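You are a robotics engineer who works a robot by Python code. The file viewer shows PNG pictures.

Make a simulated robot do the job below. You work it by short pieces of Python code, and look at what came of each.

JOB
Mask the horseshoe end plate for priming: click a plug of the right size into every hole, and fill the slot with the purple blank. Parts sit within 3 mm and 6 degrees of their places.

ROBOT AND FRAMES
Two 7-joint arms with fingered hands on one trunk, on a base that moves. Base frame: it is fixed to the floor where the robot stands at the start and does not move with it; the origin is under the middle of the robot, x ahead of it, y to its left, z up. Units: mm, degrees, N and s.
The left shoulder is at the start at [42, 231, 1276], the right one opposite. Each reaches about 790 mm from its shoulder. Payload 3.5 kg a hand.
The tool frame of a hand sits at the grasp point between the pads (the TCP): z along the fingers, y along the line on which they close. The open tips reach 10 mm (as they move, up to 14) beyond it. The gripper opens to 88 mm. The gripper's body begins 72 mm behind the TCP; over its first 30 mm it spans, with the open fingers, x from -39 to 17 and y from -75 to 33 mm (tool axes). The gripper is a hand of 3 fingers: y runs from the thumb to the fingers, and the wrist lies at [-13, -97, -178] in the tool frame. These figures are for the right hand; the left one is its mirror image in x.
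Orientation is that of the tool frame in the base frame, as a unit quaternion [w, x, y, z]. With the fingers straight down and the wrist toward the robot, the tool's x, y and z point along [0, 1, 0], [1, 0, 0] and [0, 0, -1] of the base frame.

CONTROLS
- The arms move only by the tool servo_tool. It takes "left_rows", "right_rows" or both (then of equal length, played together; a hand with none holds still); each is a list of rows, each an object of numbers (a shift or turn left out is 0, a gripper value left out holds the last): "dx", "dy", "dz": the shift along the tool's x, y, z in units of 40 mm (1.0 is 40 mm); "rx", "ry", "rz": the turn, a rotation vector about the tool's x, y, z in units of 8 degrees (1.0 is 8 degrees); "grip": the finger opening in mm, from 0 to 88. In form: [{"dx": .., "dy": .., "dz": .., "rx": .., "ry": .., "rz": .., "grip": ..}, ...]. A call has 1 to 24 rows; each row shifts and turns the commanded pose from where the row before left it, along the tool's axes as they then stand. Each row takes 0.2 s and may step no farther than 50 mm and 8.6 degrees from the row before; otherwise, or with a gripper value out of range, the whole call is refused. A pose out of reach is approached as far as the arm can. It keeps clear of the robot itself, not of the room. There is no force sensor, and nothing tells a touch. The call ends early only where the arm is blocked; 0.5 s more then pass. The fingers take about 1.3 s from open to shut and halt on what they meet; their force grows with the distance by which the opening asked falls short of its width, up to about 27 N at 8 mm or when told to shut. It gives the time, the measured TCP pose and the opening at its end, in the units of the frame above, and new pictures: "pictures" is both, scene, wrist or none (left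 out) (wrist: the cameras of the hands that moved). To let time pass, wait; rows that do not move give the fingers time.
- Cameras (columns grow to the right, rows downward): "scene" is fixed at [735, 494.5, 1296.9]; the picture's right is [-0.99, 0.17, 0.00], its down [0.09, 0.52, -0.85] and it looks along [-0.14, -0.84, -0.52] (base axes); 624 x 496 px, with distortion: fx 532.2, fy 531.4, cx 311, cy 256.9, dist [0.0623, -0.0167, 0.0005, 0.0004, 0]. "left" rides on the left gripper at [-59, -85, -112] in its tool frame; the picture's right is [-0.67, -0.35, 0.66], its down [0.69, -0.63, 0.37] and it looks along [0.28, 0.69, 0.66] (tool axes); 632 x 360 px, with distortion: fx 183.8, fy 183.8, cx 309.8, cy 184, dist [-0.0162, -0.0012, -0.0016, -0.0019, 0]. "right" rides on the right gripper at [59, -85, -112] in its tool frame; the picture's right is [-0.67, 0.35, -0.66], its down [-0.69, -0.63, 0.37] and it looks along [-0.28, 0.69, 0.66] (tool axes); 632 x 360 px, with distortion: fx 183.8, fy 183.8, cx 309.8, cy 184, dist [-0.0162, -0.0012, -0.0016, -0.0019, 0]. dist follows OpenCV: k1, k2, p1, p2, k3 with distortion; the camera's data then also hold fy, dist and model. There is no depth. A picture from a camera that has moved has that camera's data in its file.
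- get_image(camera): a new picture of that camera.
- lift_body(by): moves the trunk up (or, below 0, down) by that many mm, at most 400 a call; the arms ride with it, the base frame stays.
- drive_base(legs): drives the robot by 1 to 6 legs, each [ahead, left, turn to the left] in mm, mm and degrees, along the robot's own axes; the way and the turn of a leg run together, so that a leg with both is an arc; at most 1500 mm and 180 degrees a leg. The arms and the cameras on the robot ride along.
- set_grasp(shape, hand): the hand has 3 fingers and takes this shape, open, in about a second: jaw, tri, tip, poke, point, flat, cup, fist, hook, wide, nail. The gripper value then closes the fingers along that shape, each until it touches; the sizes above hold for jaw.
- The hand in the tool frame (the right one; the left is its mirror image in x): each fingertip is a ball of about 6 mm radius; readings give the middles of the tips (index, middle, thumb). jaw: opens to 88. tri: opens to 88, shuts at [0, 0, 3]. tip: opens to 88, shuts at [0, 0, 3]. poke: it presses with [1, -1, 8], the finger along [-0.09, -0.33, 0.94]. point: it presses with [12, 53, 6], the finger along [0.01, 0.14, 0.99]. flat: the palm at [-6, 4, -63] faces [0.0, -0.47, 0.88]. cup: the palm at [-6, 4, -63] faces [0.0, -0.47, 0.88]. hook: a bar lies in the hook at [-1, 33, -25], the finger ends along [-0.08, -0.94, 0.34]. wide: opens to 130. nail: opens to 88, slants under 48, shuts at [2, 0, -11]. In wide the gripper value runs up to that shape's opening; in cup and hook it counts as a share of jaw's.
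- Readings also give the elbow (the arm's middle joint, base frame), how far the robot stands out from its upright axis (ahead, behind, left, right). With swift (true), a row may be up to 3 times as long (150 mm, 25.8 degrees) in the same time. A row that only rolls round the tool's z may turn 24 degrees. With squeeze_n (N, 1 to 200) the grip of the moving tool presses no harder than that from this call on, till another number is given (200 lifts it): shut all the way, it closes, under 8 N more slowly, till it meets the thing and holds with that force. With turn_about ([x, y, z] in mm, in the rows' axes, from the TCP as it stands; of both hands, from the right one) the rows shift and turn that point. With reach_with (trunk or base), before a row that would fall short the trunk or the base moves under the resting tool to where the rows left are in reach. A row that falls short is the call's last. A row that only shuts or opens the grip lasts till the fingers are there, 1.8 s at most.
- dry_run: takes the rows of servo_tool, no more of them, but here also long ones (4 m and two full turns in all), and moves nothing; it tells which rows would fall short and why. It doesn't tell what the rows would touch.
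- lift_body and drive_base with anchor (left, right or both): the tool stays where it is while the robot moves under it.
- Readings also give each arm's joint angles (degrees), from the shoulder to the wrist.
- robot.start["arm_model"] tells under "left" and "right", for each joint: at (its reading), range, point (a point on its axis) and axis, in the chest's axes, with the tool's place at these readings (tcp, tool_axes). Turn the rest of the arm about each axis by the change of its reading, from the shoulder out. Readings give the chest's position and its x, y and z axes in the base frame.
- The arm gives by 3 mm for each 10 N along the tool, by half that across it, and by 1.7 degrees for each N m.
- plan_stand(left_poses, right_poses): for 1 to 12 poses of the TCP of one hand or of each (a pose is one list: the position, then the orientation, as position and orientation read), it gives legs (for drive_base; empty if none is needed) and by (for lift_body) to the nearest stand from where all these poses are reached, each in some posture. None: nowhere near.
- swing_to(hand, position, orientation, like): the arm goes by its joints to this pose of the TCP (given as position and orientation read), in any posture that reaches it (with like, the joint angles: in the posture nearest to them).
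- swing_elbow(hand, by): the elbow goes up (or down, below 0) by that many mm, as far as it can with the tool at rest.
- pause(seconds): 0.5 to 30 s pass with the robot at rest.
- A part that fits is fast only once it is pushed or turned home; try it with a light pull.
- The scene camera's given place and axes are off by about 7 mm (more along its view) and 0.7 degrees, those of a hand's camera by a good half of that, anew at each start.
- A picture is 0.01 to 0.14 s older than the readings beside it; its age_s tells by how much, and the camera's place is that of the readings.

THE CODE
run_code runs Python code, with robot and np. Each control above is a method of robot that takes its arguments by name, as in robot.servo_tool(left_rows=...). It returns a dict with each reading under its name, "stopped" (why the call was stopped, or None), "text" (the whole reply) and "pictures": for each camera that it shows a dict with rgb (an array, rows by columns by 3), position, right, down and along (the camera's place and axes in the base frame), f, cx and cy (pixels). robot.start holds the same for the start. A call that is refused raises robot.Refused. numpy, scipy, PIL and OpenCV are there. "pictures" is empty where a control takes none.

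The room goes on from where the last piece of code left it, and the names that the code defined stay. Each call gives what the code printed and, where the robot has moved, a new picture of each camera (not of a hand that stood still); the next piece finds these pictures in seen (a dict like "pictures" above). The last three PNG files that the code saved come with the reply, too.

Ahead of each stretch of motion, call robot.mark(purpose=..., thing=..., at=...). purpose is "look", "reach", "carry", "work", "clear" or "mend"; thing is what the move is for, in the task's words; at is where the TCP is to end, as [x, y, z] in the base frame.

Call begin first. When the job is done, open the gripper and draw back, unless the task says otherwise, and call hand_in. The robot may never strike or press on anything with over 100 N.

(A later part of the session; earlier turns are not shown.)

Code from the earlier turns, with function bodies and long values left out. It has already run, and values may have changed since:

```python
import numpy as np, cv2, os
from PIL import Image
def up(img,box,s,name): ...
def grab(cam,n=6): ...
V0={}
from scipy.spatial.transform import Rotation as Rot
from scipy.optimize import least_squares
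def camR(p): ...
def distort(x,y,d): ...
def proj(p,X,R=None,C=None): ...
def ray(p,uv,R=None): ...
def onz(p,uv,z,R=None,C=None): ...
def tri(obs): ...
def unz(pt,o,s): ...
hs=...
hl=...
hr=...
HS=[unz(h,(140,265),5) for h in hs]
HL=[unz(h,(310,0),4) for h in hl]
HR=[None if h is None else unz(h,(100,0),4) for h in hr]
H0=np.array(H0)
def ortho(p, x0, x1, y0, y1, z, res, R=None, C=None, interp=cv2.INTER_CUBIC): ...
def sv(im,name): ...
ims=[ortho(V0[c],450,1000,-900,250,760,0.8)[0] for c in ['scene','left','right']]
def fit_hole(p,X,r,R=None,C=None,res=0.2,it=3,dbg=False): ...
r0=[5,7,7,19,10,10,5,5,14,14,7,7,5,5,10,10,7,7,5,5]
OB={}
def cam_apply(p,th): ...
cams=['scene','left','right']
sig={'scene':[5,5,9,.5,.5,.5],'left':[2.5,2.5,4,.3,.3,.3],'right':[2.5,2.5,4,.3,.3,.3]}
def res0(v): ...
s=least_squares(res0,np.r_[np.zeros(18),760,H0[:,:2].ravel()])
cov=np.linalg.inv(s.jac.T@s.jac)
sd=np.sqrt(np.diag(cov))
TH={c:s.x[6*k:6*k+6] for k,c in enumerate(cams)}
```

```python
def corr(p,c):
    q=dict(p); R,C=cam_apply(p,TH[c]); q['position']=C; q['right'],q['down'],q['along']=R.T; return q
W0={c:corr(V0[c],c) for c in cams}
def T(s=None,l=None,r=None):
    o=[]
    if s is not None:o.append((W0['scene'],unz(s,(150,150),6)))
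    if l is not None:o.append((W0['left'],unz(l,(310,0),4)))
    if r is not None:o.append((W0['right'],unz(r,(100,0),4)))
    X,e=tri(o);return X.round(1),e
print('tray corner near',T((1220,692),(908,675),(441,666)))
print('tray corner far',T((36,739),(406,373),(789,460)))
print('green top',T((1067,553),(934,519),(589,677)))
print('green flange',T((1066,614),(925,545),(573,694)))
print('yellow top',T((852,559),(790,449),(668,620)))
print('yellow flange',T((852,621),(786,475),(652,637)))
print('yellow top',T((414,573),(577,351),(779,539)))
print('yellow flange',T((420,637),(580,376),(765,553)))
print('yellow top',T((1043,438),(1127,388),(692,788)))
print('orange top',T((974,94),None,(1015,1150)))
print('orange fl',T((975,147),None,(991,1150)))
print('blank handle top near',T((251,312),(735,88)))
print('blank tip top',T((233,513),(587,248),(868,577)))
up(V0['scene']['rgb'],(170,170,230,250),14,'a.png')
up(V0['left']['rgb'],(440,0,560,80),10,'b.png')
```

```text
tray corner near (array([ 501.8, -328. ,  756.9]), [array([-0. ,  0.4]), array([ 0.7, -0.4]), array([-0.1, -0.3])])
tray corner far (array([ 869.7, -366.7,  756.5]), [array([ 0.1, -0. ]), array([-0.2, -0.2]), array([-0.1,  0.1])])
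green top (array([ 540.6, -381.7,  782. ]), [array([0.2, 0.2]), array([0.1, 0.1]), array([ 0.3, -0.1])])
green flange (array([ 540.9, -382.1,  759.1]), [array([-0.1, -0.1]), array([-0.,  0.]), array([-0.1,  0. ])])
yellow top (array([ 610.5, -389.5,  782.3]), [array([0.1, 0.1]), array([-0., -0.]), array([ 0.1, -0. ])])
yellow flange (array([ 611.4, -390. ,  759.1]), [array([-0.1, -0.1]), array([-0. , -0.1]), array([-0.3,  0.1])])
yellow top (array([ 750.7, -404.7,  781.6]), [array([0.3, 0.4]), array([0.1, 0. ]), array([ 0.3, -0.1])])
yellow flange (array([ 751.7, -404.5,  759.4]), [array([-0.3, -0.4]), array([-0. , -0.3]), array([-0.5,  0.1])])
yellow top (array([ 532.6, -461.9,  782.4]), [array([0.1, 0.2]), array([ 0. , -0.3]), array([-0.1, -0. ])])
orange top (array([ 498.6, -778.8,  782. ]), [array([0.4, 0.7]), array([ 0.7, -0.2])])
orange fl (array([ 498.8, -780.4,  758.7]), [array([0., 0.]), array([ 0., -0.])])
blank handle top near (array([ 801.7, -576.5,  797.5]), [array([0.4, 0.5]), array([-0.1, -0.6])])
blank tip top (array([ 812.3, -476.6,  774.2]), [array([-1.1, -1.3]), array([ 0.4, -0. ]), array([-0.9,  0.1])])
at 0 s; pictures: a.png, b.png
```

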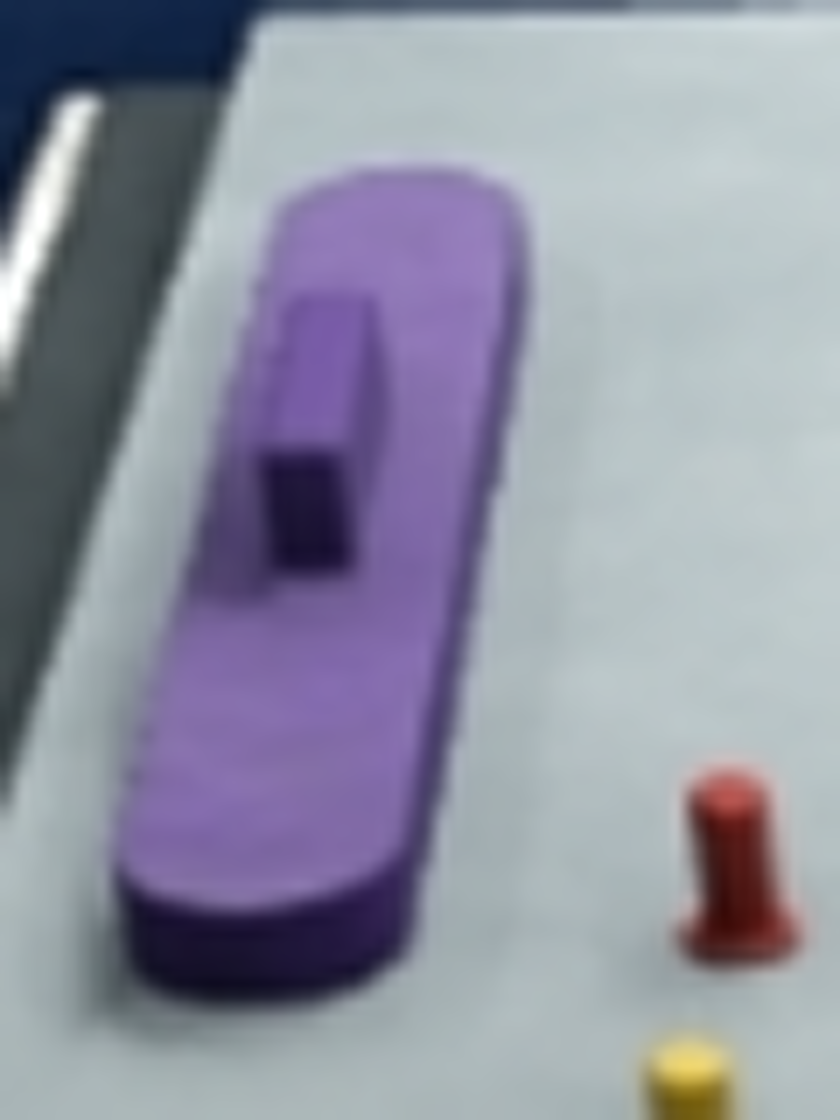

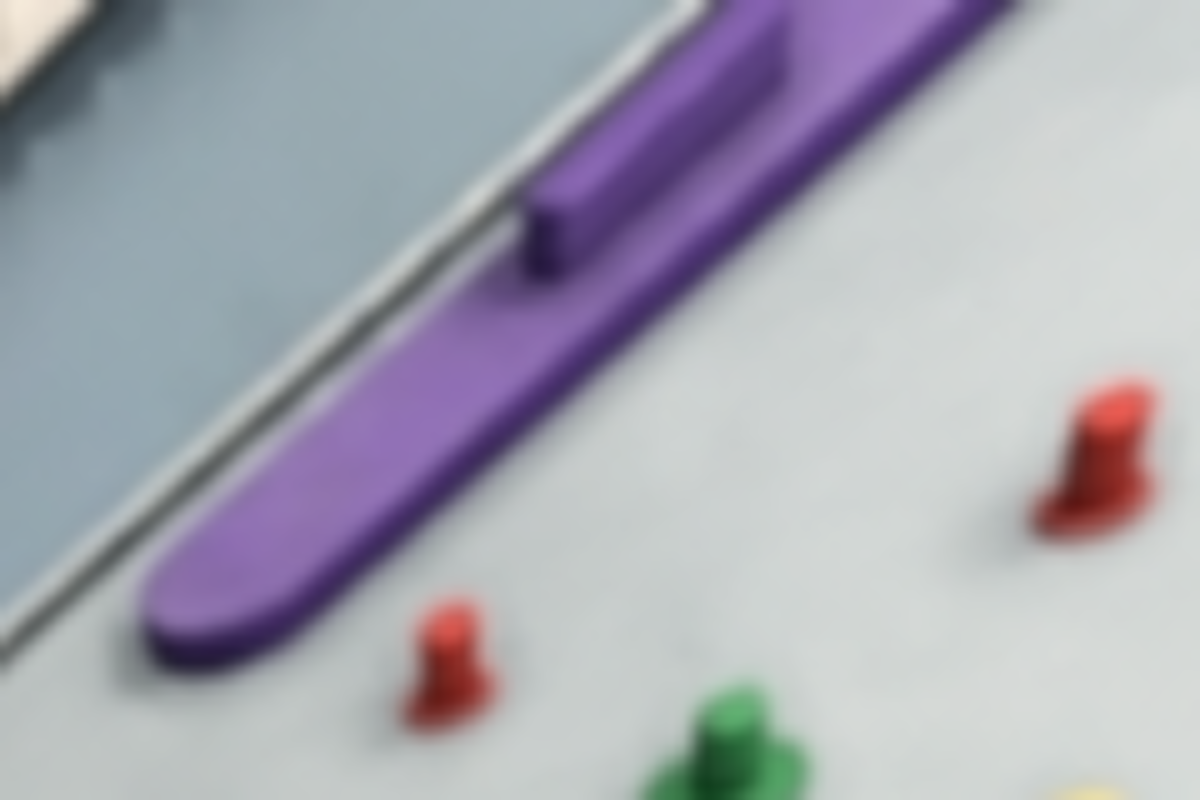

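```python
from scipy.special import ndtr
from scipy.spatial import ConvexHull
ANG=np.linspace(0,2*np.pi,32,endpoint=False)
def basis(ax):
    ax=np.asarray(ax,float);ax=ax/np.linalg.norm(ax);u=np.cross([0,1,0],ax);u/=np.linalg.norm(u);return u,np.cross(ax,u),ax
def cyl_pts(o,ax,r0,h0,r1,h1):
    u,v,w=basis(ax);c=np.cos(ANG)[:,None]*u+np.sin(ANG)[:,None]*v
    return np.r_[o+w*h0+r0*c,o+w*h1+r1*c]
def sd_poly(uv,G):
    h=ConvexHull(uv);return (G@h.equations[:,:2].T+h.equations[:,2]).max(-1)
def sil(p,parts,G,sg):
    sd=np.min([sd_poly(proj(p,q),G) for q in parts],0); return ndtr(-sd/sg)
FR={'r':7.5,'y':10,'g':13,'b':17,'o':22}
def plug_parts(o,col,ax=(0,0,1),rs=5.7,hs=23,tf=2.5,rf=None):
    rf=FR[col] if rf is None else rf
    return [cyl_pts(o,ax,rf,-tf,rf,0),cyl_pts(o,ax,rs,0,rs,hs)]
def alpha_patch(p,parts,col,m=4):
    uv=proj(p,np.concatenate(parts));a=np.floor(uv.min(0)-m).astype(int);b=np.ceil(uv.max(0)+m).astype(int)
    Hh,Ww=p['rgb'].shape[:2]
    if a[0]<0 or a[1]<0 or b[0]>=Ww or b[1]>=Hh: return None
    src=p['avg'] if 'avg' in p else p['rgb'].astype(np.float32)
    im=src[a[1]:b[1]+1,a[0]:b[0]+1]
    G=np.stack(np.meshgrid(np.arange(a[0],b[0]+1),np.arange(a[1],b[1]+1)),-1).astype(float)
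    ch={'r':1,'y':2,'g':0,'b':0,'o':2}[col]
    sd=np.min([sd_poly(proj(p,q),G) for q in parts],0)
    g=im[...,ch]
    bg=np.median(g[(sd>2)&(sd<m)]);fg=np.percentile(g[sd<-1],60) if (sd<-1).sum()>3 else g.min()
    al=np.clip((bg-g)/(bg-fg),0,1)
    return G,al,sd<2.5
plug_px=[('y',(420,637)),('r',(437,518)),
 ('g',(635,633)),('g',(639,511)),('r',(644,408)),('r',(647,315)),('r',(649,233)),('g',(652,156)),
 ('y',(852,621)),('y',(842,506)),('r',(833,402)),('b',(826,311)),('y',(819,227)),('r',(813,153)),
 ('g',(1066,614)),('y',(1041,499)),('r',(1021,398)),('y',(1003,305)),('b',(987,224)),('o',(975,147))]
PC=[c for c,_ in plug_px]
PX=np.array([onz(W0['scene'],unz(u,(150,150),6),759.2) for _,u in plug_px])
def fitplug(i,views,free_shape=True):
    col=PC[i];x=np.r_[PX[i],5.7,23,FR[col]]
    for it in range(2):
        pa=[(p,alpha_patch(p,plug_parts(x[:3],col,rs=x[3],hs=x[4],rf=x[5]),col),sg) for p,sg in views]
        pa=[a for a in pa if a[1] is not None]
        def f(v):
            parts=plug_parts(v[:3],col,rs=v[3],hs=v[4],rf=v[5])
            return np.concatenate([(sil(p,parts,G,sg)-al)[m] for p,(G,al,m),sg in pa]+[[(v[2]-759.2)*.3]])
        s=least_squares(f,x,diff_step=None,x_scale=1.);x=s.x
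    return x,len(pa),np.sqrt(np.mean(s.fun**2))
for i in range(20):
    vs=[(W0['scene'],.6)]+([(W0['left'],.8)] if i in(0,1,2,3,4,5,8,9,10,14,15) else [])+([(W0['right'],.55)] if i in (0,1,2,3,8,9,10,14,15,16,19) else [])
    x,n,e=fitplug(i,vs);print(i,PC[i],PX[i].round(1),x.round(1),n,round(e,3))
print('base',onz(W0['right'],np.array([50,275.]),0),onz(W0['right'],np.array([30,262.]),200),onz(W0['left'],np.array([555,320.]),0),onz(W0['left'],np.array([520,328.]),200))
Q0=[0,.7071,.7071,0]
poses=[[830,-208,772]+Q0,[797,48,772]+Q0,[689,59,772]+Q0,[499,-780,770]+Q0,[640,-795,770]+Q0,[800,-610,785]+Q0,[541,-382,770]+Q0,[604,-185,830]+Q0,[797,48,830]+Q0]
print(robot.plan_stand(right_poses=poses))
```

```text
0 y [ 751.3 -403.3  759.2] [ 751.6 -403.6  758.6    6.2   19.5   10.8] 3 0.132
1 r [ 742.8 -482.9  759.2] [ 743.  -483.4  759.3    5.6   21.     8.6] 3 0.102
2 g [ 682.2 -393.9  759.2] [ 682.7 -395.9  758.9    6.    21.6   14. ] 3 0.083
3 g [ 673.4 -476.   759.2] [ 673.7 -476.6  758.9    6.1   21.5   14. ] 3 0.082
4 r [ 664.4 -554.4  759.2] [ 664.8 -555.9  759.     5.7   20.8    8.7] 2 0.086
5 r [ 655.9 -633.7  759.2] [ 656.3 -635.3  759.2    5.6   21.     8.7] 2 0.087
6 r [ 647.8 -711.7  759.2] [ 647.9 -714.8  759.2    5.2   33.4    7.7] 1 0.172
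7 g [ 638.9 -792.6  759.2] [ 639.1 -795.8  759.3   12.8  850.1   12.8] 1 0.373
8 y [ 611.2 -389.3  759.2] [ 611.6 -388.9  758.8    6.    19.6   11. ] 3 0.137
9 y [ 603.1 -467.6  759.2] [ 603.4 -468.8  758.6    6.2   19.5   11. ] 3 0.133
10 r [ 594.9 -547.4  759.2] [ 594.9 -548.7  758.8    5.7   20.8    8.7] 3 0.103
11 b [ 586.5 -625.6  759.2] [ 586.7 -627.5  759.2    6.    22.2   18. ] 1 0.086
12 y [ 578.  -706.   759.2] [ 579.  -705.5  759.2    6.    21.     9.6] 1 0.14
13 r [ 569.7 -784.4  759.2] [ 570.  -786.6  759.2    7.2  913.8    7.7] 0 0.0
14 g [ 540.8 -381.7  759.2] [ 541.3 -381.7  759.     5.9   21.5   14.2] 3 0.084
15 y [ 533.4 -460.7  759.2] [ 533.3 -461.5  758.5    6.1   20.    11. ] 3 0.129
16 r [ 525.4 -538.8  759.2] [ 525.1 -541.8  758.7    5.6   20.9    8.5] 2 0.089
17 y [ 517.  -619.2  759.2] [ 517.4 -618.5  759.2    5.9   20.4    9. ] 1 0.123
18 b [ 508.9 -697.3  759.2] [ 508.8 -699.7  759.2    6.2   21.    17.9] 1 0.087
19 o [ 499.1 -779.2  759.2] [ 499.4 -780.6  758.2    7.5   34.6   23.2] 2 0.287
base [ 207.20346304 -177.28972867    0.        ] [ 225.24181317 -155.09603193  200.        ] [ 198.49351538 -200.77027056    0.        ] [252.5319289  -91.01110857 200.        ]
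{'stopped': None, 'text': 'legs: [[225.0, -375.0, 0.0], [0.0, 0.0, 90.0]]\nby: 0.0', 'legs': [[225.0, -375.0, 0.0], [0.0, 0.0, 90.0]], 'by': 0.0, 'pictures': {}}
at 0 s; pictures: scene
```

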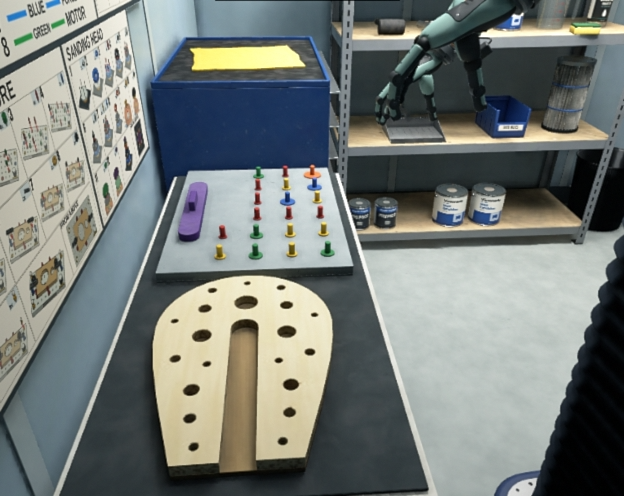

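```python
def q2R(q): return Rot.from_quat([q[1],q[2],q[3],q[0]]).as_matrix()
def R2q(R): q=Rot.from_matrix(R).as_quat(); return [q[3],q[0],q[1],q[2]]
R0=np.array([[0,1,0],[1,0,0],[0,0,-1.]]).T
def Ryaw(a): return Rot.from_euler('z',a,degrees=True).as_matrix()@R0
def row(pa,Ra,pb,Rb,grip=None):
    d=Ra.T@(np.asarray(pb,float)-pa)/40; r=np.degrees(Rot.from_matrix(Ra.T@Rb).as_rotvec())/8
    o=dict(dx=d[0],dy=d[1],dz=d[2],rx=r[0],ry=r[1],rz=r[2]);o={k:float(v) for k,v in o.items()}
    if grip is not None:o['grip']=float(grip)
    return o
S=robot.start
pr=np.array(S['right_position']);Rr=q2R(S['right_orientation'])
for x in [600,700,750,800,850,900,1000]:
    try: print(x,robot.dry_run(right_rows=[row(pr,Rr,[x,-231,775],R0)])['text'])
    except robot.Refused as e: print(e)
for x in [700,800,900]:
    print(x,robot.plan_stand(right_poses=[[x,-231,775]+Q0])['text'])
def yawfor(x,y,sh=(270,-290)): return np.degrees(np.arctan2(y-sh[1],x-sh[0]))
ps=[[830,-208,772],[797,48,772],[689,59,772],[499,-780,770],[640,-795,770],[541,-382,770],[604,-185,830],[797,48,830]]
for k in [0.5,0.7,1]:
    print(k,robot.plan_stand(right_poses=[p+R2q(Ryaw(k*yawfor(*p[:2]))) for p in ps]+[[800,-610,785]+R2q(Ryaw(-6))])['text'])
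```

```text
600 every row is in reach
right fingertips at the last pose, as now bent (base frame): [[649.0, -225.0, 775.0], [650.0, -239.0, 774.0], [550.0, -230.0, 776.0]]
700 right hand would fall short: row 1 (row 1: the arm is stretched; short by 55.0 mm and 0.0 degrees; the last pose is in reach with the trunk moved by -150.0 mm; with reach_with the robot looks for a place from which the rows are in reach)
right fingertips at the last pose, as now bent (base frame): [[749.0, -225.0, 776.0], [750.0, -239.0, 775.0], [650.0, -230.0, 776.0]]
750 right hand would fall short: row 1 (row 1: the arm is stretched; short by 105.0 mm and 0.0 degrees; the last pose is in reach with the trunk moved by -200.0 mm; with reach_with the robot looks for a place from which the rows are in reach)
right fingertips at the last pose, as now bent (base frame): [[799.0, -225.0, 776.0], [800.0, -239.0, 775.0], [700.0, -230.0, 777.0]]
800 right hand would fall short: row 1 (row 1: the arm is stretched; short by 154.0 mm and 0.0 degrees; the last pose is in reach with the trunk moved by -300.0 mm; with reach_with the robot looks for a place from which the rows are in reach)
right fingertips at the last pose, as now bent (base frame): [[849.0, -225.0, 776.0], [850.0, -239.0, 775.0], [750.0, -230.0, 777.0]]
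850 right hand would fall short: row 1 (row 1: the arm is stretched; short by 203.0 mm and 0.0 degrees; the last pose is in reach with the trunk moved by -300.0 mm; with reach_with the robot looks for a place from which the rows are in reach)
right fingertips at the last pose, as now bent (base frame): [[899.0, -225.0, 776.0], [900.0, -239.0, 775.0], [800.0, -230.0, 777.0]]
900 right hand would fall short: row 1 (row 1: the arm is stretched; short by 252.0 mm and 0.0 degrees; no clear posture reaches the last pose from here; it does with the base 100.0 mm ahead and 0.0 to the left and the trunk moved by -300.0; with reach_with the robot looks for a place from which the rows are in reach)
right fingertips at the last pose, as now bent (base frame): [[949.0, -225.0, 776.0], [950.0, -239.0, 775.0], [850.0, -230.0, 777.0]]
1000 right hand would fall short: row 1 (row 1: the arm is stretched; short by 349.0 mm and 0.0 degrees; no clear posture reaches the last pose from here; it does with the base 200.0 mm ahead and 0.0 to the left and the trunk moved by -300.0; with reach_with the robot looks for a place from which the rows are in reach)
right fingertips at the last pose, as now bent (base frame): [[1049.0, -224.0, 776.0], [1050.0, -238.0, 775.0], [950.0, -230.0, 777.0]]
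700 legs: []
by: -300.0
800 legs: [[150.0, 0.0, 0.0]]
by: -200.0
900 legs: [[225.0, 0.0, 0.0]]
by: -300.0
0.5 legs: [[225.0, -225.0, 0.0], [0.0, 0.0, 60.0]]
by: 0.0
0.7 legs: [[225.0, -225.0, 0.0], [0.0, 0.0, 60.0]]
by: 0.0
1 legs: [[225.0, -225.0, 0.0], [0.0, 0.0, 60.0]]
by: 0.0
at 0 s; pictures: scene
```

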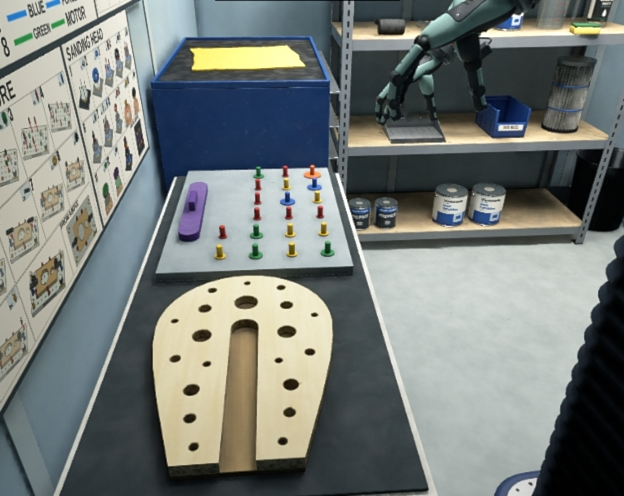

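```python
import re
def probe(x,y,z):
    t=robot.dry_run(right_rows=[row(pr,Rr,[x,y,z],R0)])['text']
    m=re.search(r'in reach with the trunk moved by (-?[\d.]+)',t)
    return float(m.group(1)) if m else (0. if 'every row' in t else None)
for z in [775,650]:
    print(z,[(x,probe(x,-231,z)) for x in range(660,900,15)])
# grid
gi=[(3,0),(3,1)]+[(2,j) for j in range(6)]+[(1,j) for j in range(6)]+[(0,j) for j in range(6)]
meas={1:(743,-483.4),2:(682.7,-395.9),3:(673.7,-476.6),4:(664.8,-555.9),5:(656.3,-635.3),10:(594.9,-548.7),11:(586.7,-627.5),14:(541.3,-381.7),16:(525.1,-541.8),18:(508.8,-699.7),19:(499.1,-780.2)}
def grid(v):
    a=np.radians(v[2]);ex=np.array([np.cos(a),np.sin(a)]);ey=np.array([np.sin(a),-np.cos(a)])
    return np.array([v[:2]+v[3]*i*ex+v[4]*j*ey for i,j in gi])
s=least_squares(lambda v:(grid(v)[list(meas)]-np.array(list(meas.values()))).ravel(),[541,-382,-6,70,80]);print(s.x,s.fun.round(1))
PXY=grid(s.x)
up(V0['right']['rgb'],(220,250,440,360),5,'a.png')
print(onz(W0['scene'],np.array([329.,81]),1000),onz(W0['scene'],np.array([152.,82]),1000),onz(W0['scene'],np.array([329.,81]),950),onz(W0['scene'],np.array([152.,82]),950),onz(W0['scene'],np.array([329.,81]),900))
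for u in [(257,312),(300,334),(340,356)]:
    d=ray(W0['right'],np.array(u,float));C=W0['right']['position']
    ds=ray(W0['scene'],np.array([[329.,82],[329,165]]));n=np.cross(ds[0],ds[1]);t=(W0['scene']['position']-C)@n/(d@n);print(u,C+t*d)
```

```text
775 [(660, -100.0), (675, -100.0), (690, -150.0), (705, -150.0), (720, -150.0), (735, -200.0), (750, -200.0), (765, -250.0), (780, -250.0), (795, -300.0), (810, -300.0), (825, -250.0), (840, -300.0), (855, -300.0), (870, None), (885, None)]
650 [(660, -150.0), (675, -200.0), (690, -200.0), (705, -200.0), (720, -200.0), (735, -250.0), (750, -250.0), (765, -250.0), (780, -300.0), (795, -300.0), (810, -300.0), (825, -300.0), (840, -300.0), (855, -300.0), (870, None), (885, None)]
[ 541.83764468 -381.67817976   -6.04277914   70.39955327   80.09270893] [ 0.4 -0.2 -0.8 -0.6 -0.3  0.5  0.2  0.1  0.3 -0.1  0.1  0.3 -0.1 -0.5
  0.5  0.  -0.1  0.8 -0.7 -0.6  0.6  0.3]
[ 464.74709397 -753.28229947 1000.        ] [ 869.31670183 -802.16481659 1000.        ] [ 419.61245591 -963.0463847   950.        ] [  891.62908051 -1020.07825334   950.        ] [  374.47781785 -1172.81046993   900.        ]
(257, 312) [ 424.07236827 -860.02927498  202.6585819 ]
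(300, 334) [ 408.36222159 -958.46664485  417.69434607]
(340, 356) [  394.39479703 -1040.47503953   558.50772551]
at 0 s; pictures: scene, a.png
```

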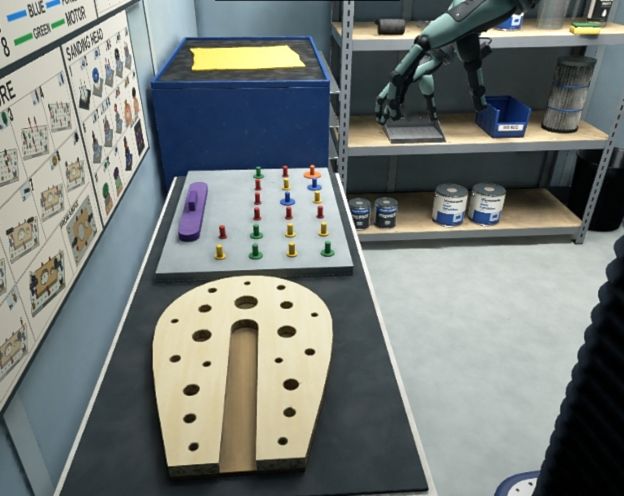

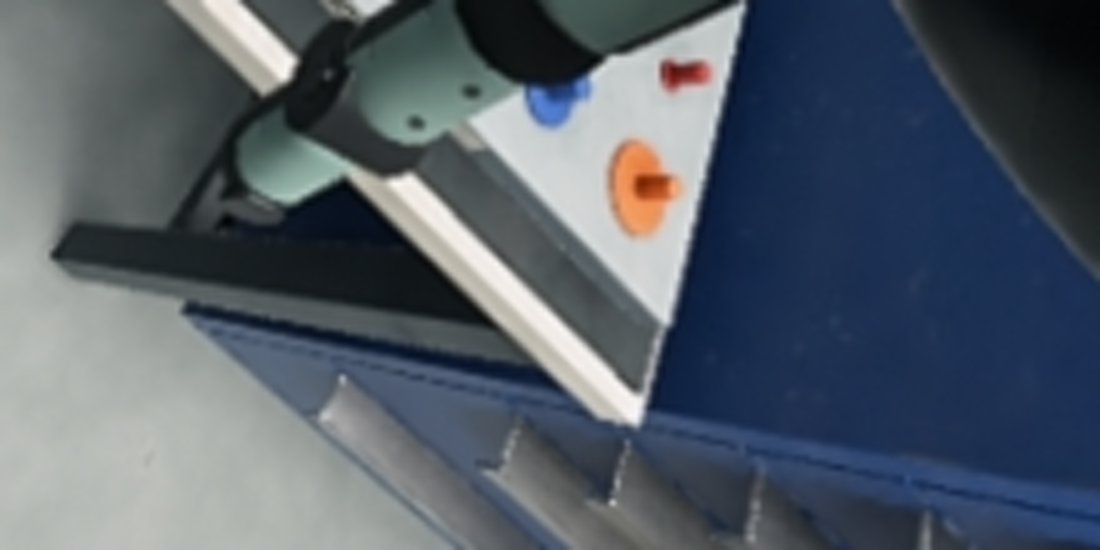

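```python
AM=S['arm_model']
def fk(side,q,cp,cR):
    m=AM[side];R=np.eye(3);t=np.zeros(3);pts=[]
    for j in range(7):
        pts.append(R@np.array(m['point'][j])+t)
        a=np.array(m['axis'][j]);a=a/np.linalg.norm(a);p=np.array(m['point'][j])
        Rj=Rot.from_rotvec(a*np.radians(q[j]-m['at'][j])).as_matrix()
        t=R@(p-Rj@p)+t;R=R@Rj
    tcp=R@np.array(m['tcp'])+t;Rt=R@np.array(m['tool_axes']).T
    return cR@tcp+cp,cR@Rt,np.array(pts)@cR.T+cp
cp0=np.array(S['chest position']);cR0=np.array(S['chest axes']).T
p,R,pts=fk('right',S['right_joint angles'],cp0,cR0);print(p,pts.round(0))
def ik(side,p,R,cp,cR,q0,w=0.02,ez=None):
    rg=np.array(AM[side]['range'])
    def f(q):
        a,b,pts=fk(side,q,cp,cR)
        o=[a-p,np.degrees(Rot.from_matrix(b@R.T).as_rotvec())*4,(q-q0)*w]
        if ez is not None:o.append([(pts[3][2]-ez)*.05])
        return np.concatenate(o)
    s=least_squares(f,np.clip(q0,rg[:,0]+3.1,rg[:,1]-3.1),bounds=(rg[:,0]+3,rg[:,1]-3));return s.x,np.linalg.norm(s.fun[:6]),fk(side,s.x,cp,cR)[2]
cR=Rot.from_euler('y',20,degrees=True).as_matrix();cp=np.array([285,-285,1030])-cR@np.array([37.5,-231,20])
print(cp)
tg=[(541,-382,772),(752,-404,772),(640,-795,772),(499,-780,772),(706,-297,780),(830,-208,780),(604,-185,780),(797,48,780),(689,59,780)]
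for k in [0,.5,.8]:
    print('k',k)
    q=np.array(S['right_joint angles'])
    for t in tg:
        y=k*yawfor(t[0],t[1],(285,-285));q1,e,pts=ik('right',np.array(t,float),Ryaw(y),cp,cR,q,ez=1060)
        print(t,round(y),q1.round(0),round(e,1),pts[3].round(0))
```

```text
[ 378.53006759 -439.5383649  1002.40309747] [[  24. -173. 1247.]
 [  18. -240. 1249.]
 [  21. -325. 1279.]
 [  53. -526. 1338.]
 [ 136. -520. 1289.]
 [ 282. -452. 1180.]
 [ 315. -452. 1136.]]
[ 242.92112385  -54.         1024.03190296]
k 0
(541, -382, 772) 0 [ -9. 144. -19. 141.  -6. -29. 158.] 35.5 [ 405. -478. 1214.]
(752, -404, 772) 0 [-63. 131.  59. 101.  72. -35.  73.] 0.0 [ 438. -526. 1103.]
(640, -795, 772) 0 [-63. 129.  -0.  50.  34.  51.  75.] 30.2 [ 408. -548. 1091.]
(499, -780, 772) 0 [-63. 133. -34.  64.  61.  79.  41.] 0.0 [ 411. -545. 1096.]
(706, -297, 780) 0 [-63. 137.  66. 118.  64. -56. 102.] 0.0 [ 461. -507. 1105.]
(830, -208, 780) 0 [-63. 144.  70. 103.  68. -43.  92.] 83.9 [ 489. -479. 1103.]
(604, -185, 780) 0 [-63. 144.  71. 139.  65. -78. 132.] 23.7 [ 489. -479. 1104.]
(797, 48, 780) 0 [-63. 144.  79. 120.  59. -43. 110.] 243.6 [ 489. -477. 1107.]
(689, 59, 780) 0 [-63. 144.  81. 130.  61. -51. 118.] 221.1 [ 489. -477. 1108.]
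k 0.5
(541, -382, 772) -10 [-63. 106.  54. 141.  53. -58. 103.] 31.4 [ 313. -579. 1098.]
(752, -404, 772) -7 [-63. 132.  60. 102.  69. -42.  86.] 0.0 [ 442. -523. 1103.]
(640, -795, 772) -28 [-63. 132.  -0.  52.  35.  33. 107.] 3.1 [ 420. -541. 1091.]
(499, -780, 772) -33 [-55. 144. -45.  83.  88.  59.  59.] 0.2 [ 454. -508. 1117.]
(706, -297, 780) -1 [-63. 137.  66. 118.  64. -56. 103.] 0.0 [ 461. -506. 1105.]
(830, -208, 780) 4 [-63. 144.  70. 103.  68. -40.  87.] 81.3 [ 489. -479. 1103.]
(604, -185, 780) 9 [-63. 144.  70. 139.  60. -72. 123.] 13.9 [ 489. -479. 1103.]
(797, 48, 780) 17 [-63. 144.  78. 119.  56. -35.  95.] 232.7 [ 489. -477. 1107.]
(689, 59, 780) 20 [-63. 144.  79. 129.  55. -41. 101.] 205.3 [ 489. -477. 1107.]
k 0.8
(541, -382, 772) -17 [-63. 109.  55. 141.  56. -64. 113.] 34.4 [ 330. -576. 1100.]
(752, -404, 772) -11 [-63. 133.  60. 103.  69. -46.  92.] 0.0 [ 445. -520. 1103.]
(640, -795, 772) -44 [ 16. 101. -27.  64. 106. -38.  38.] 0.1 [ 338. -587. 1050.]
(499, -780, 772) -53 [-43. 144. -45.  90.  97.  35.  73.] 0.3 [ 447. -501. 1146.]
(706, -297, 780) -1 [-63. 137.  66. 118.  64. -57. 104.] 0.0 [ 462. -506. 1105.]
(830, -208, 780) 6 [-63. 144.  70. 102.  68. -39.  84.] 79.9 [ 489. -479. 1103.]
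(604, -185, 780) 14 [-63. 144.  70. 138.  58. -69. 118.] 8.2 [ 489. -479. 1103.]
(797, 48, 780) 26 [-63. 144.  78. 118.  56. -30.  85.] 227.8 [ 489. -477. 1107.]
(689, 59, 780) 32 [-63. 144.  79. 128.  54. -34.  89.] 198.1 [ 489. -477. 1107.]
at 0 s; pictures: none, as the robot has not moved
```

```python
for seed in [[80,40,-70,90,100,-60,60],[80,40,-70,90,-60,60,-100],[80,40,-70,90,-80,60,100],[80,40,-70,90,120,-70,100]]:
  for k in [0,.7]:
    print('seed',seed,'k',k)
    q=np.array(seed,float)
    for t in tg:
        y=k*yawfor(t[0],t[1],(285,-285));q1,e,pts=ik('right',np.array(t,float),Ryaw(y),cp,cR,q,ez=1060)
        print('  ',t,round(y),q1.round(0),round(e,1),pts[3].round(0))
```

```text
seed [80, 40, -70, 90, 100, -60, 60] k 0
   (541, -382, 772) 0 [ -9. 144. -19. 141.  -6. -29. 158.] 35.5 [ 405. -478. 1214.]
   (752, -404, 772) 0 [ 83.  92. -80. 111.  71. -50.  72.] 0.0 [ 430. -559. 1057.]
   (640, -795, 772) 0 [ 38.  91. -40.  34. 161. -64. -44.] 0.3 [ 373. -582. 1004.]
   (499, -780, 772) 0 [ 143.  137. -144.   64.  148.  -59.  -46.] 0.4 [ 231. -575. 1029.]
   (706, -297, 780) 0 [ 92.  85. -85. 127.  65. -69. 101.] 0.0 [ 467. -539. 1057.]
   (830, -208, 780) 0 [106.  58. -95.  95.  74. -64.  94.] 0.0 [ 567. -433. 1057.]
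   (604, -185, 780) 0 [  62.   53.  -49.  141.   83. -133.  131.] 13.2 [ 505. -469.  887.]
   (797, 48, 780) 0 [ 118.   17. -100.   70.   87.  -74.  112.] 0.0 [ 598. -214. 1058.]
   (689, 59, 780) 0 [118.  19. -95.  94.  86. -93. 137.] 0.0 [ 600. -222. 1059.]
seed [80, 40, -70, 90, 100, -60, 60] k 0.7
   (541, -382, 772) -15 [-63. 108.  55. 141.  55. -62. 110.] 33.5 [ 324. -577. 1099.]
   (752, -404, 772) -10 [ 85.  90. -82. 112.  68. -58.  88.] 0.0 [ 438. -555. 1057.]
   (640, -795, 772) -39 [ 46. 105. -66.  64. 124. -29.  19.] 0.0 [ 352. -582. 1069.]
   (499, -780, 772) -47 [ 27. 125. -77.  91.  46.   4. 100.] 0.3 [ 315. -554. 1159.]
   (706, -297, 780) -1 [ 92.  84. -85. 127.  65. -70. 102.] 0.0 [ 468. -538. 1057.]
   (830, -208, 780) 6 [106.  59. -95.  95.  74. -59.  87.] 0.0 [ 564. -439. 1057.]
   (604, -185, 780) 12 [  55.   53.  -40.  141.   76. -120.  105.] 14.0 [ 478. -481.  867.]
   (797, 48, 780) 23 [116.  23. -99.  75.  82. -57.  85.] 0.0 [ 604. -249. 1057.]
   (689, 59, 780) 28 [115.  27. -95.  99.  73. -70. 104.] 0.0 [ 606. -267. 1058.]
seed [80, 40, -70, 90, -60, 60, -100] k 0
   (541, -382, 772) 0 [ 133.  126. -144.  141. -146.   46. -136.] 41.4 [ 267. -581. 1068.]
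   (752, -404, 772) 0 [  84.   92.  -81.  111. -135.   49. -134.] 0.0 [ 430. -559. 1059.]
   (640, -795, 772) 0 [  63.  112.  -90.   83.  -90.    5. -169.] 92.7 [ 333. -578. 1097.]
   (499, -780, 772) 0 [  80.  118. -124.   68. -151.  -50.  -82.] 0.1 [ 296. -577. 1107.]
   (706, -297, 780) 0 [  93.   85.  -86.  127. -153.   69. -117.] 0.0 [ 467. -538. 1059.]
   (830, -208, 780) 0 [ 107.   58.  -96.   95. -140.   63. -119.] 0.0 [ 567. -432. 1060.]
   (604, -185, 780) 0 [ 148.   40. -144.  141. -160.   61.  -47.] 10.8 [ 545. -311. 1217.]
   (797, 48, 780) 0 [ 119.   17. -102.   70. -133.   73. -109.] 0.0 [ 597. -212. 1062.]
   (689, 59, 780) 0 [ 118.   19.  -96.   94. -148.   92.  -98.] 0.0 [ 599. -221. 1063.]
seed [80, 40, -70, 90, -60, 60, -100] k 0.7
   (541, -382, 772) -15 [ 133.  117. -144.  141. -154.   57. -113.] 54.0 [ 313. -580. 1089.]
   (752, -404, 772) -10 [  87.   90.  -83.  112. -143.   58. -123.] 0.0 [ 439. -555. 1059.]
   (640, -795, 772) -39 [  12.  101.  -24.   64.  -88.   35. -169.] 4.8 [ 334. -588. 1050.]
   (499, -780, 772) -47 [ 121.  137. -133.   89. -110.   35. -156.] 0.0 [ 209. -568. 1069.]
   (706, -297, 780) -1 [  93.   84.  -87.  127. -154.   70. -116.] 0.0 [ 469. -537. 1059.]
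   (830, -208, 780) 6 [ 107.   59.  -96.   95. -137.   58. -124.] 0.0 [ 564. -437. 1060.]
   (604, -185, 780) 12 [ 137.   57. -133.  141. -161.   62.  -76.] 15.4 [ 545. -404. 1173.]
   (797, 48, 780) 23 [ 117.   23. -100.   75. -127.   56. -125.] 0.0 [ 604. -247. 1061.]
   (689, 59, 780) 28 [ 116.   27.  -95.   99. -145.   69. -114.] 0.0 [ 605. -266. 1061.]
seed [80, 40, -70, 90, -80, 60, 100] k 0
   (541, -382, 772) 0 [ -9. 144. -19. 141.  -6. -29. 158.] 35.5 [ 405. -478. 1214.]
   (752, -404, 772) 0 [  36.   54.    2.  105. -161.   96.  169.] 19.0 [ 406. -515.  845.]
   (640, -795, 772) 0 [ 67.  94. -99.  35. -16.  60.  90.] 0.2 [ 395. -575. 1032.]
   (499, -780, 772) 0 [ 114.  124. -144.   66.  -20.   50.   84.] 0.2 [ 268. -579. 1088.]
   (706, -297, 780) 0 [  36.   49.    0.  117. -161.  105.  169.] 66.2 [ 409. -499.  828.]
   (830, -208, 780) 0 [107.  58. -97.  95.  74. -63.  95.] 0.0 [ 567. -431. 1061.]
   (604, -185, 780) 0 [ 148.   40. -144.  141.   53.  -61.  166.] 10.8 [ 545. -311. 1217.]
   (797, 48, 780) 0 [ 118.   17. -100.   70.   87.  -74.  112.] 0.0 [ 598. -214. 1058.]
   (689, 59, 780) 0 [118.  19. -96.  94.  86. -92. 137.] 0.0 [ 599. -221. 1062.]
seed [80, 40, -70, 90, -80, 60, 100] k 0.7
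   (541, -382, 772) -15 [-14. 144.  -8. 141.  27. -38. 149.] 44.6 [ 418. -475. 1208.]
   (752, -404, 772) -10 [  37.   53.    5.  102. -161.   99.  169.] 49.9 [ 409. -513.  844.]
   (640, -795, 772) -39 [ 112.  102. -144.   62.  -44.   22.  169.] 1.6 [ 380. -571. 1093.]
   (499, -780, 772) -47 [ 42. 125. -88.  91. -27.   4. 169.] 0.3 [ 299. -558. 1153.]
   (706, -297, 780) -1 [  36.   49.    1.  117. -161.  105.  169.] 69.7 [ 409. -499.  827.]
   (830, -208, 780) 6 [ 130.   49. -144.   85.  -18.    4.  169.] 66.8 [ 574. -373. 1138.]
   (604, -185, 780) 12 [ 145.   48. -144.  141.   43.  -56.  151.] 13.2 [ 544. -356. 1206.]
   (797, 48, 780) 23 [ 117.   23. -100.   75.   82.  -56.   85.] 0.0 [ 604. -248. 1059.]
   (689, 59, 780) 28 [116.  27. -96.  99.  73. -69. 105.] 0.0 [ 605. -266. 1062.]
seed [80, 40, -70, 90, 120, -70, 100] k 0
   (541, -382, 772) 0 [ -9. 144. -19. 141.  -6. -29. 158.] 35.5 [ 405. -478. 1214.]
   (752, -404, 772) 0 [ 83.  92. -80. 111.  71. -50.  72.] 0.0 [ 430. -559. 1057.]
   (640, -795, 772) 0 [ 38.  91. -40.  34. 161. -64. -44.] 0.3 [ 373. -582. 1004.]
   (499, -780, 772) 0 [  84.  118. -127.   67.    1.   50.   73.] 0.1 [ 294. -577. 1106.]
   (706, -297, 780) 0 [ 92.  85. -85. 127.  65. -69. 101.] 0.0 [ 467. -539. 1057.]
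   (830, -208, 780) 0 [106.  58. -95.  95.  74. -64.  94.] 0.0 [ 567. -433. 1057.]
   (604, -185, 780) 0 [  62.   53.  -49.  141.   83. -133.  131.] 13.2 [ 505. -469.  887.]
   (797, 48, 780) 0 [ 118.   17. -100.   70.   87.  -74.  112.] 0.0 [ 598. -214. 1058.]
   (689, 59, 780) 0 [118.  19. -95.  94.  86. -93. 137.] 0.0 [ 600. -222. 1059.]
seed [80, 40, -70, 90, 120, -70, 100] k 0.7
   (541, -382, 772) -15 [-63. 108.  55. 141.  55. -62. 110.] 33.5 [ 324. -577. 1099.]
   (752, -404, 772) -10 [ 85.  90. -82. 112.  68. -58.  88.] 0.0 [ 438. -555. 1057.]
   (640, -795, 772) -39 [ 44. 105. -65.  64. 124. -30.  19.] 0.0 [ 351. -582. 1069.]
   (499, -780, 772) -47 [ 28. 125. -78.  91.  42.   4. 104.] 0.3 [ 314. -554. 1159.]
   (706, -297, 780) -1 [ 92.  84. -85. 127.  65. -70. 103.] 0.0 [ 468. -538. 1057.]
   (830, -208, 780) 6 [106.  59. -95.  95.  74. -59.  87.] 0.0 [ 564. -439. 1057.]
   (604, -185, 780) 12 [  55.   53.  -40.  141.   76. -120.  105.] 14.0 [ 478. -481.  867.]
   (797, 48, 780) 23 [116.  23. -99.  75.  82. -57.  85.] 0.0 [ 604. -248. 1057.]
   (689, 59, 780) 28 [115.  27. -95.  99.  73. -70. 104.] 0.0 [ 606. -267. 1058.]
at 0 s; pictures: none, as the robot has not moved
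```

```python
for L,pit in [(180,14)]:
  cR=Rot.from_euler('y',pit,degrees=True).as_matrix();sh=np.array([250,-300,1276-L]);cp=sh-cR@np.array([37.5,-231,20])
  for t,y in [((541,-382,772),5),((541,-382,830),5),((533,-461,772),0),((517,-620,772),-10),((752,-404,772),0),((640,-795,772),-25),((499,-780,772),-20),((706,-297,780),0),((830,-208,780),0),((604,-185,780),0),((604,-185,830),0),((797,48,780),15),((689,59,780),10),((800,-606,785),-6),((735,-40,785),-6)]:
    for ez in [1000,1100]:
        q1,e,pts=ik('right',np.array(t,float),Ryaw(y),cp,cR,np.array([80,80,-70,90,100,-60,60.]),ez=ez)
        print('  ',t,y,q1.round(0),round(e,1),pts[3].round(0))
pl=np.array(S['left_position']);Rl=q2R(S['left_orientation'])
def line_rows(pa,Ra,pb,Rb,n,grip=None):
    rv=Rot.from_matrix(Ra.T@Rb).as_rotvec();rows=[];p0,Rp=pa,Ra
    for i in range(1,n+1):
        u=i/n;u=.5*u+.5*(3*u*u-2*u**3)
        p1=pa+(np.asarray(pb)-pa)*u;R1=Ra@Rot.from_rotvec(rv*u).as_matrix();rows.append(row(p0,Rp,p1,R1,grip));p0,Rp=p1,R1
    return rows
for yaw in [0,-20,-40]:
    print(yaw,robot.dry_run(left_rows=line_rows(pl,Rl,[420,370,1110],Ryaw(yaw),12))['text'])
```

```text
(541, -382, 772) 5 [ -4.  77.  -9. 140.  50. -68.  73.] 0.0 [ 242. -600. 1001.]
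   (541, -382, 772) 5 [ 21.  98. -44. 141.  35. -55.  96.] 0.1 [ 303. -604. 1098.]
   (541, -382, 830) 5 [-59. 111.  44. 141.  45. -49.  97.] 0.4 [ 297. -589. 1169.]
   (541, -382, 830) 5 [-58. 111.  43. 141.  45. -49.  97.] 0.5 [ 297. -589. 1169.]
   (533, -461, 772) 0 [  83.  112. -118.  135.   16.  -36.  106.] 0.2 [ 288. -594. 1164.]
   (533, -461, 772) 0 [  66.  112. -100.  136.   16.  -36.  106.] 0.1 [ 289. -594. 1165.]
   (517, -620, 772) -10 [ 110.  125. -144.  111.   53.  -13.   51.] 0.3 [ 217. -592. 1153.]
   (517, -620, 772) -10 [ 110.  125. -144.  111.   53.  -12.   52.] 0.1 [ 218. -592. 1153.]
   (752, -404, 772) 0 [ 49.  70. -46.  98.  65. -61.  63.] 0.0 [ 410. -557. 1003.]
   (752, -404, 772) 0 [ 82.  78. -93.  99.  60. -42.  78.] 0.0 [ 445. -548. 1096.]
   (640, -795, 772) -25 [ 23.  77. -10.  48. 101. -50.   3.] 0.0 [ 325. -592. 1006.]
   (640, -795, 772) -25 [ 53.  91. -83.  50. 152. -28. -20.] 0.1 [ 358. -592. 1080.]
   (499, -780, 772) -20 [ 35. 110. -87.  78.  29.  21.  81.] 0.4 [ 285. -597. 1155.]
   (499, -780, 772) -20 [ 44. 110. -96.  78.  29.  21.  81.] 0.1 [ 285. -597. 1156.]
   (706, -297, 780) 0 [ 57.  66. -56. 114.  59. -78.  90.] 0.0 [ 439. -537. 1002.]
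   (706, -297, 780) 0 [ 87.  71. -95. 115.  54. -62. 105.] 0.0 [ 475. -523. 1096.]
   (830, -208, 780) 0 [ 77.  43. -66.  79.  63. -72.  81.] 0.0 [ 532. -421. 1001.]
   (830, -208, 780) 0 [  99.   45. -104.   79.   70.  -51.   93.] 0.0 [ 556. -400. 1096.]
   (604, -185, 780) 0 [  70.   55.  -77.  132.   61. -105.  129.] 0.0 [ 495. -482. 1000.]
   (604, -185, 780) 0 [  96.   55. -105.  132.   58.  -90.  142.] 0.0 [ 534. -448. 1096.]
   (604, -185, 830) 0 [  69.   55.  -65.  136.   73. -115.  129.] 0.0 [ 494. -485. 1001.]
   (604, -185, 830) 0 [ 93.  59. -92. 136.  69. -98. 137.] 0.0 [ 520. -470. 1098.]
   (797, 48, 780) 15 [ 89.   7. -71.  52.  62. -70.  76.] 0.0 [ 548. -225. 1003.]
   (797, 48, 780) 15 [ 111.    6. -116.   52.   92.  -44.   84.] 0.0 [ 552. -191. 1092.]
   (689, 59, 780) 10 [ 88.  12. -79.  81.  64. -91. 111.] 0.0 [ 553. -251. 1001.]
   (689, 59, 780) 10 [ 109.   12. -104.   81.   75.  -71.  120.] 0.0 [ 562. -219. 1097.]
   (800, -606, 785) -6 [ 52.  68. -36.  55.  91. -53.  13.] 0.0 [ 424. -549. 1005.]
   (800, -606, 785) -6 [ 81.  76. -99.  56. 127. -29.   2.] 0.1 [ 451. -543. 1087.]
   (735, -40, 785) -6 [ 85.  24. -75.  86.  67. -99. 120.] 0.0 [ 558. -316. 1001.]
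   (735, -40, 785) -6 [ 105.   25. -102.   86.   76.  -78.  129.] 0.0 [ 572. -288. 1097.]
0 every row is in reach
left fingertips at the last pose, as now bent (base frame): [[468.0, 365.0, 1108.0], [469.0, 379.0, 1107.0], [369.0, 370.0, 1109.0]]
-20 left hand would fall short: row 12 (row 12: joint 7 at its end (1 is at the shoulder); short by 14.0 mm and 1.0 degrees; another posture of the arm reaches the last pose; with reach_with the robot looks for a place from which the rows are in reach)
left fingertips at the last pose, as now bent (base frame): [[463.0, 349.0, 1108.0], [469.0, 362.0, 1107.0], [372.0, 387.0, 1109.0]]
-40 left hand would fall short: row 10, 11, 12 (row 10: joint 7 at its end (1 is at the shoulder); short by 34.0 mm and 4.0 degrees; another posture of the arm reaches the last pose; with reach_with the robot looks for a place from which the rows are in reach)
left fingertips at the last pose, as now bent (base frame): [[453.0, 335.0, 1108.0], [463.0, 345.0, 1107.0], [380.0, 402.0, 1109.0]]
at 0 s; pictures: scene
```

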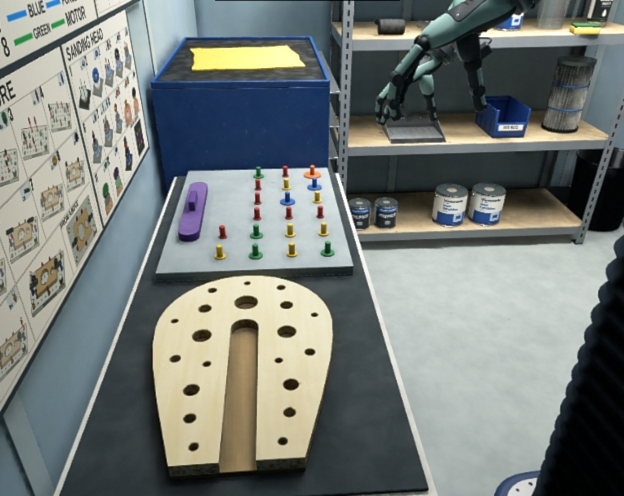

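```python
q1,e,pts=ik('right',np.array([548,-332,1050.]),R0,cp0,cR0,np.array([70,75,-65,100,65,-55,70.]),ez=1230)
print(q1.round(0),e,pts[3].round(0))
robot.mark(purpose='clear',thing='left hand out of the way of the plate',at=[400,370,1110])
r=robot.servo_tool(left_rows=line_rows(pl,Rl,[400,370,1110],R0,12))
print(r['text'])
robot.mark(purpose='reach',thing='green plug',at=[548,-332,1050])
r=robot.swing_to(hand='right',position=[548,-332,1050],orientation=[0,.70711,.70711,0],like=[float(a) for a in q1])
print(r['text'])
VIEWS=[]
def snap(tag,r,n=5,cam='right'):
    p,_=grab(cam,n);p['tag']=tag;p['cam']=cam;p['tcp']=np.array(r['right_position']);p['Rt']=q2R(r['right_orientation']);p['r']={k:v for k,v in r.items() if k!='pictures'}
    del p['avg']
    VIEWS.append(p);return p
p=snap('pre1',r)
```

```text
[ 56.  74. -51.  99.  81. -71.  63.] 0.005917752424726431 [ 204. -491. 1232.]
t: 3.4
left_position: [399.2, 369.0, 1108.9]
left_orientation: [0.001, 0.707, 0.707, -0.001]
left_opening: 87.7
left_shape: jaw
left_fingertips: [[-5.0, 49.6, 1.6], [8.7, 50.8, 2.4], [0.5, -50.2, 1.1]]
left_joint angles: [120.1, 110.7, -123.6, 130.2, -124.5, 56.2, -145.2]
left_elbow: [60.1, 522.4, 1353.3]
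right_position: [379.1, -441.4, 1000.8]
right_orientation: [-0.001, 0.707, 0.707, -0.001]
right_opening: 87.6
right_shape: jaw
right_fingertips: [[4.6, 48.3, 2.3], [-8.9, 49.9, 2.5], [-0.2, -50.2, 1.4]]
right_joint angles: [-20.0, 109.2, -4.9, 119.3, 68.5, -30.9, 59.2]
right_elbow: [52.1, -530.7, 1334.8]
left joints allow a turn about the tool's z of: [10.0, -330.0]
trunk travel left (down, up): [-323.0, 131.0]
robot x, y, heading: [-4.2, -0.3, -0.2]
stands out: [463.0, 230.0, 597.0, 599.0]
chest position: [-14.3, -0.8, 1247.9]
chest axes: [[0.9988, 0.0001, -0.0483], [-0.0001, 1.0, 0.0001], [0.0483, -0.0001, 0.9988]]
t: 6.3
left_position: [398.5, 370.2, 1108.8]
left_orientation: [0.001, 0.707, 0.707, -0.001]
left_opening: 87.7
left_shape: jaw
left_fingertips: [[-5.0, 49.6, 1.6], [8.7, 50.8, 2.4], [0.5, -50.2, 1.1]]
left_joint angles: [120.0, 110.8, -123.9, 130.4, -124.7, 55.9, -145.0]
left_elbow: [58.5, 524.3, 1355.4]
right_position: [549.2, -332.6, 1050.0]
right_orientation: [-0.001, 0.707, 0.707, 0.0]
right_opening: 87.6
right_shape: jaw
right_fingertips: [[4.6, 48.3, 2.3], [-8.9, 49.9, 2.5], [-0.2, -50.2, 1.4]]
right_joint angles: [54.9, 73.4, -50.0, 99.5, 81.0, -71.5, 62.6]
right_elbow: [199.9, -490.5, 1232.0]
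trunk travel left (down, up): [-323.0, 131.0]
robot x, y, heading: [-4.2, -0.3, -0.2]
stands out: [612.0, 230.0, 597.0, 560.0]
chest position: [-13.7, -0.2, 1250.8]
chest axes: [[0.9989, 0.0001, -0.0475], [-0.0001, 1.0, -0.0001], [0.0475, 0.0001, 0.9989]]
at 6 s; pictures: scene, right, left
```

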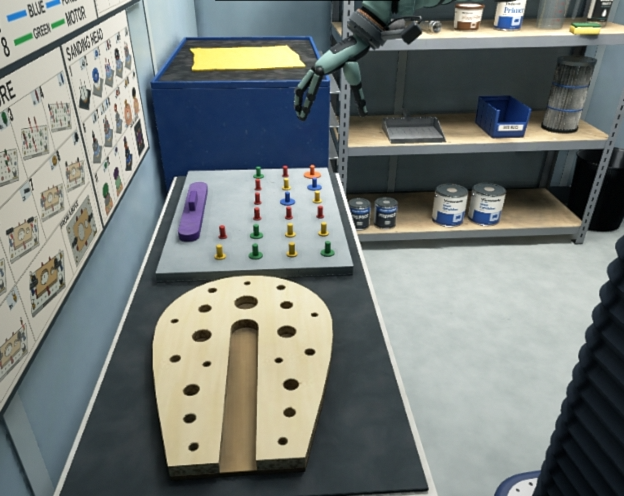

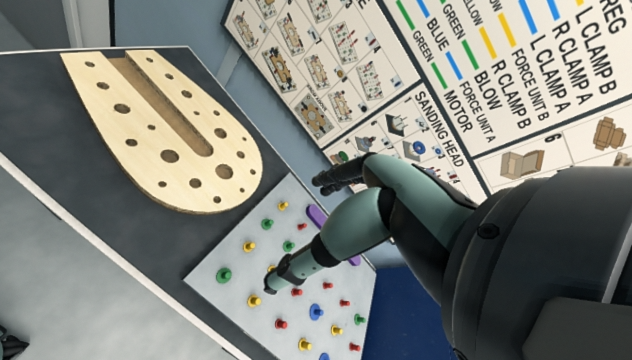

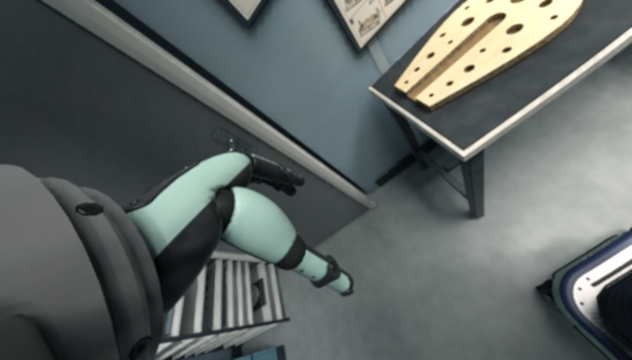

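```python
robot.mark(purpose='reach',thing='green plug',at=[549,-332,870])
r=robot.lift_body(by=-180)
print(r['text'])
p=snap('pre2',r)
cp=np.array(r['chest position']);cR=np.array(r['chest axes']).T
print('shoulder',cp+cR@np.array([37.5,-231,20]))
```

```text
t: 9.2
left_position: [396.9, 369.6, 931.0]
left_orientation: [0.001, 0.707, 0.708, -0.001]
left_opening: 87.7
left_shape: jaw
left_fingertips: [[-5.0, 49.6, 1.6], [8.7, 50.8, 2.4], [0.5, -50.2, 1.1]]
left_joint angles: [65.3, 132.6, -58.0, 141.5, -108.3, 42.8, -143.2]
left_elbow: [51.5, 487.7, 1214.5]
right_position: [546.8, -332.0, 871.3]
right_orientation: [0.001, 0.706, 0.708, 0.001]
right_opening: 87.6
right_shape: jaw
right_fingertips: [[4.6, 48.3, 2.3], [-8.9, 49.9, 2.5], [-0.2, -50.2, 1.4]]
right_joint angles: [54.3, 87.2, -38.2, 115.8, 83.2, -73.3, 70.3]
right_elbow: [218.7, -519.0, 1058.8]
trunk travel left (down, up): [-143.0, 311.0]
robot x, y, heading: [-4.2, -0.3, -0.2]
stands out: [611.0, 235.0, 566.0, 584.0]
chest position: [48.0, -1.5, 1059.7]
chest axes: [[0.9671, 0.0, -0.2545], [0.0, 1.0, 0.0001], [0.2545, -0.0001, 0.9671]]
shoulder [  89.35625 -232.502   1069.47515]
at 9 s; pictures: scene, right, left
```

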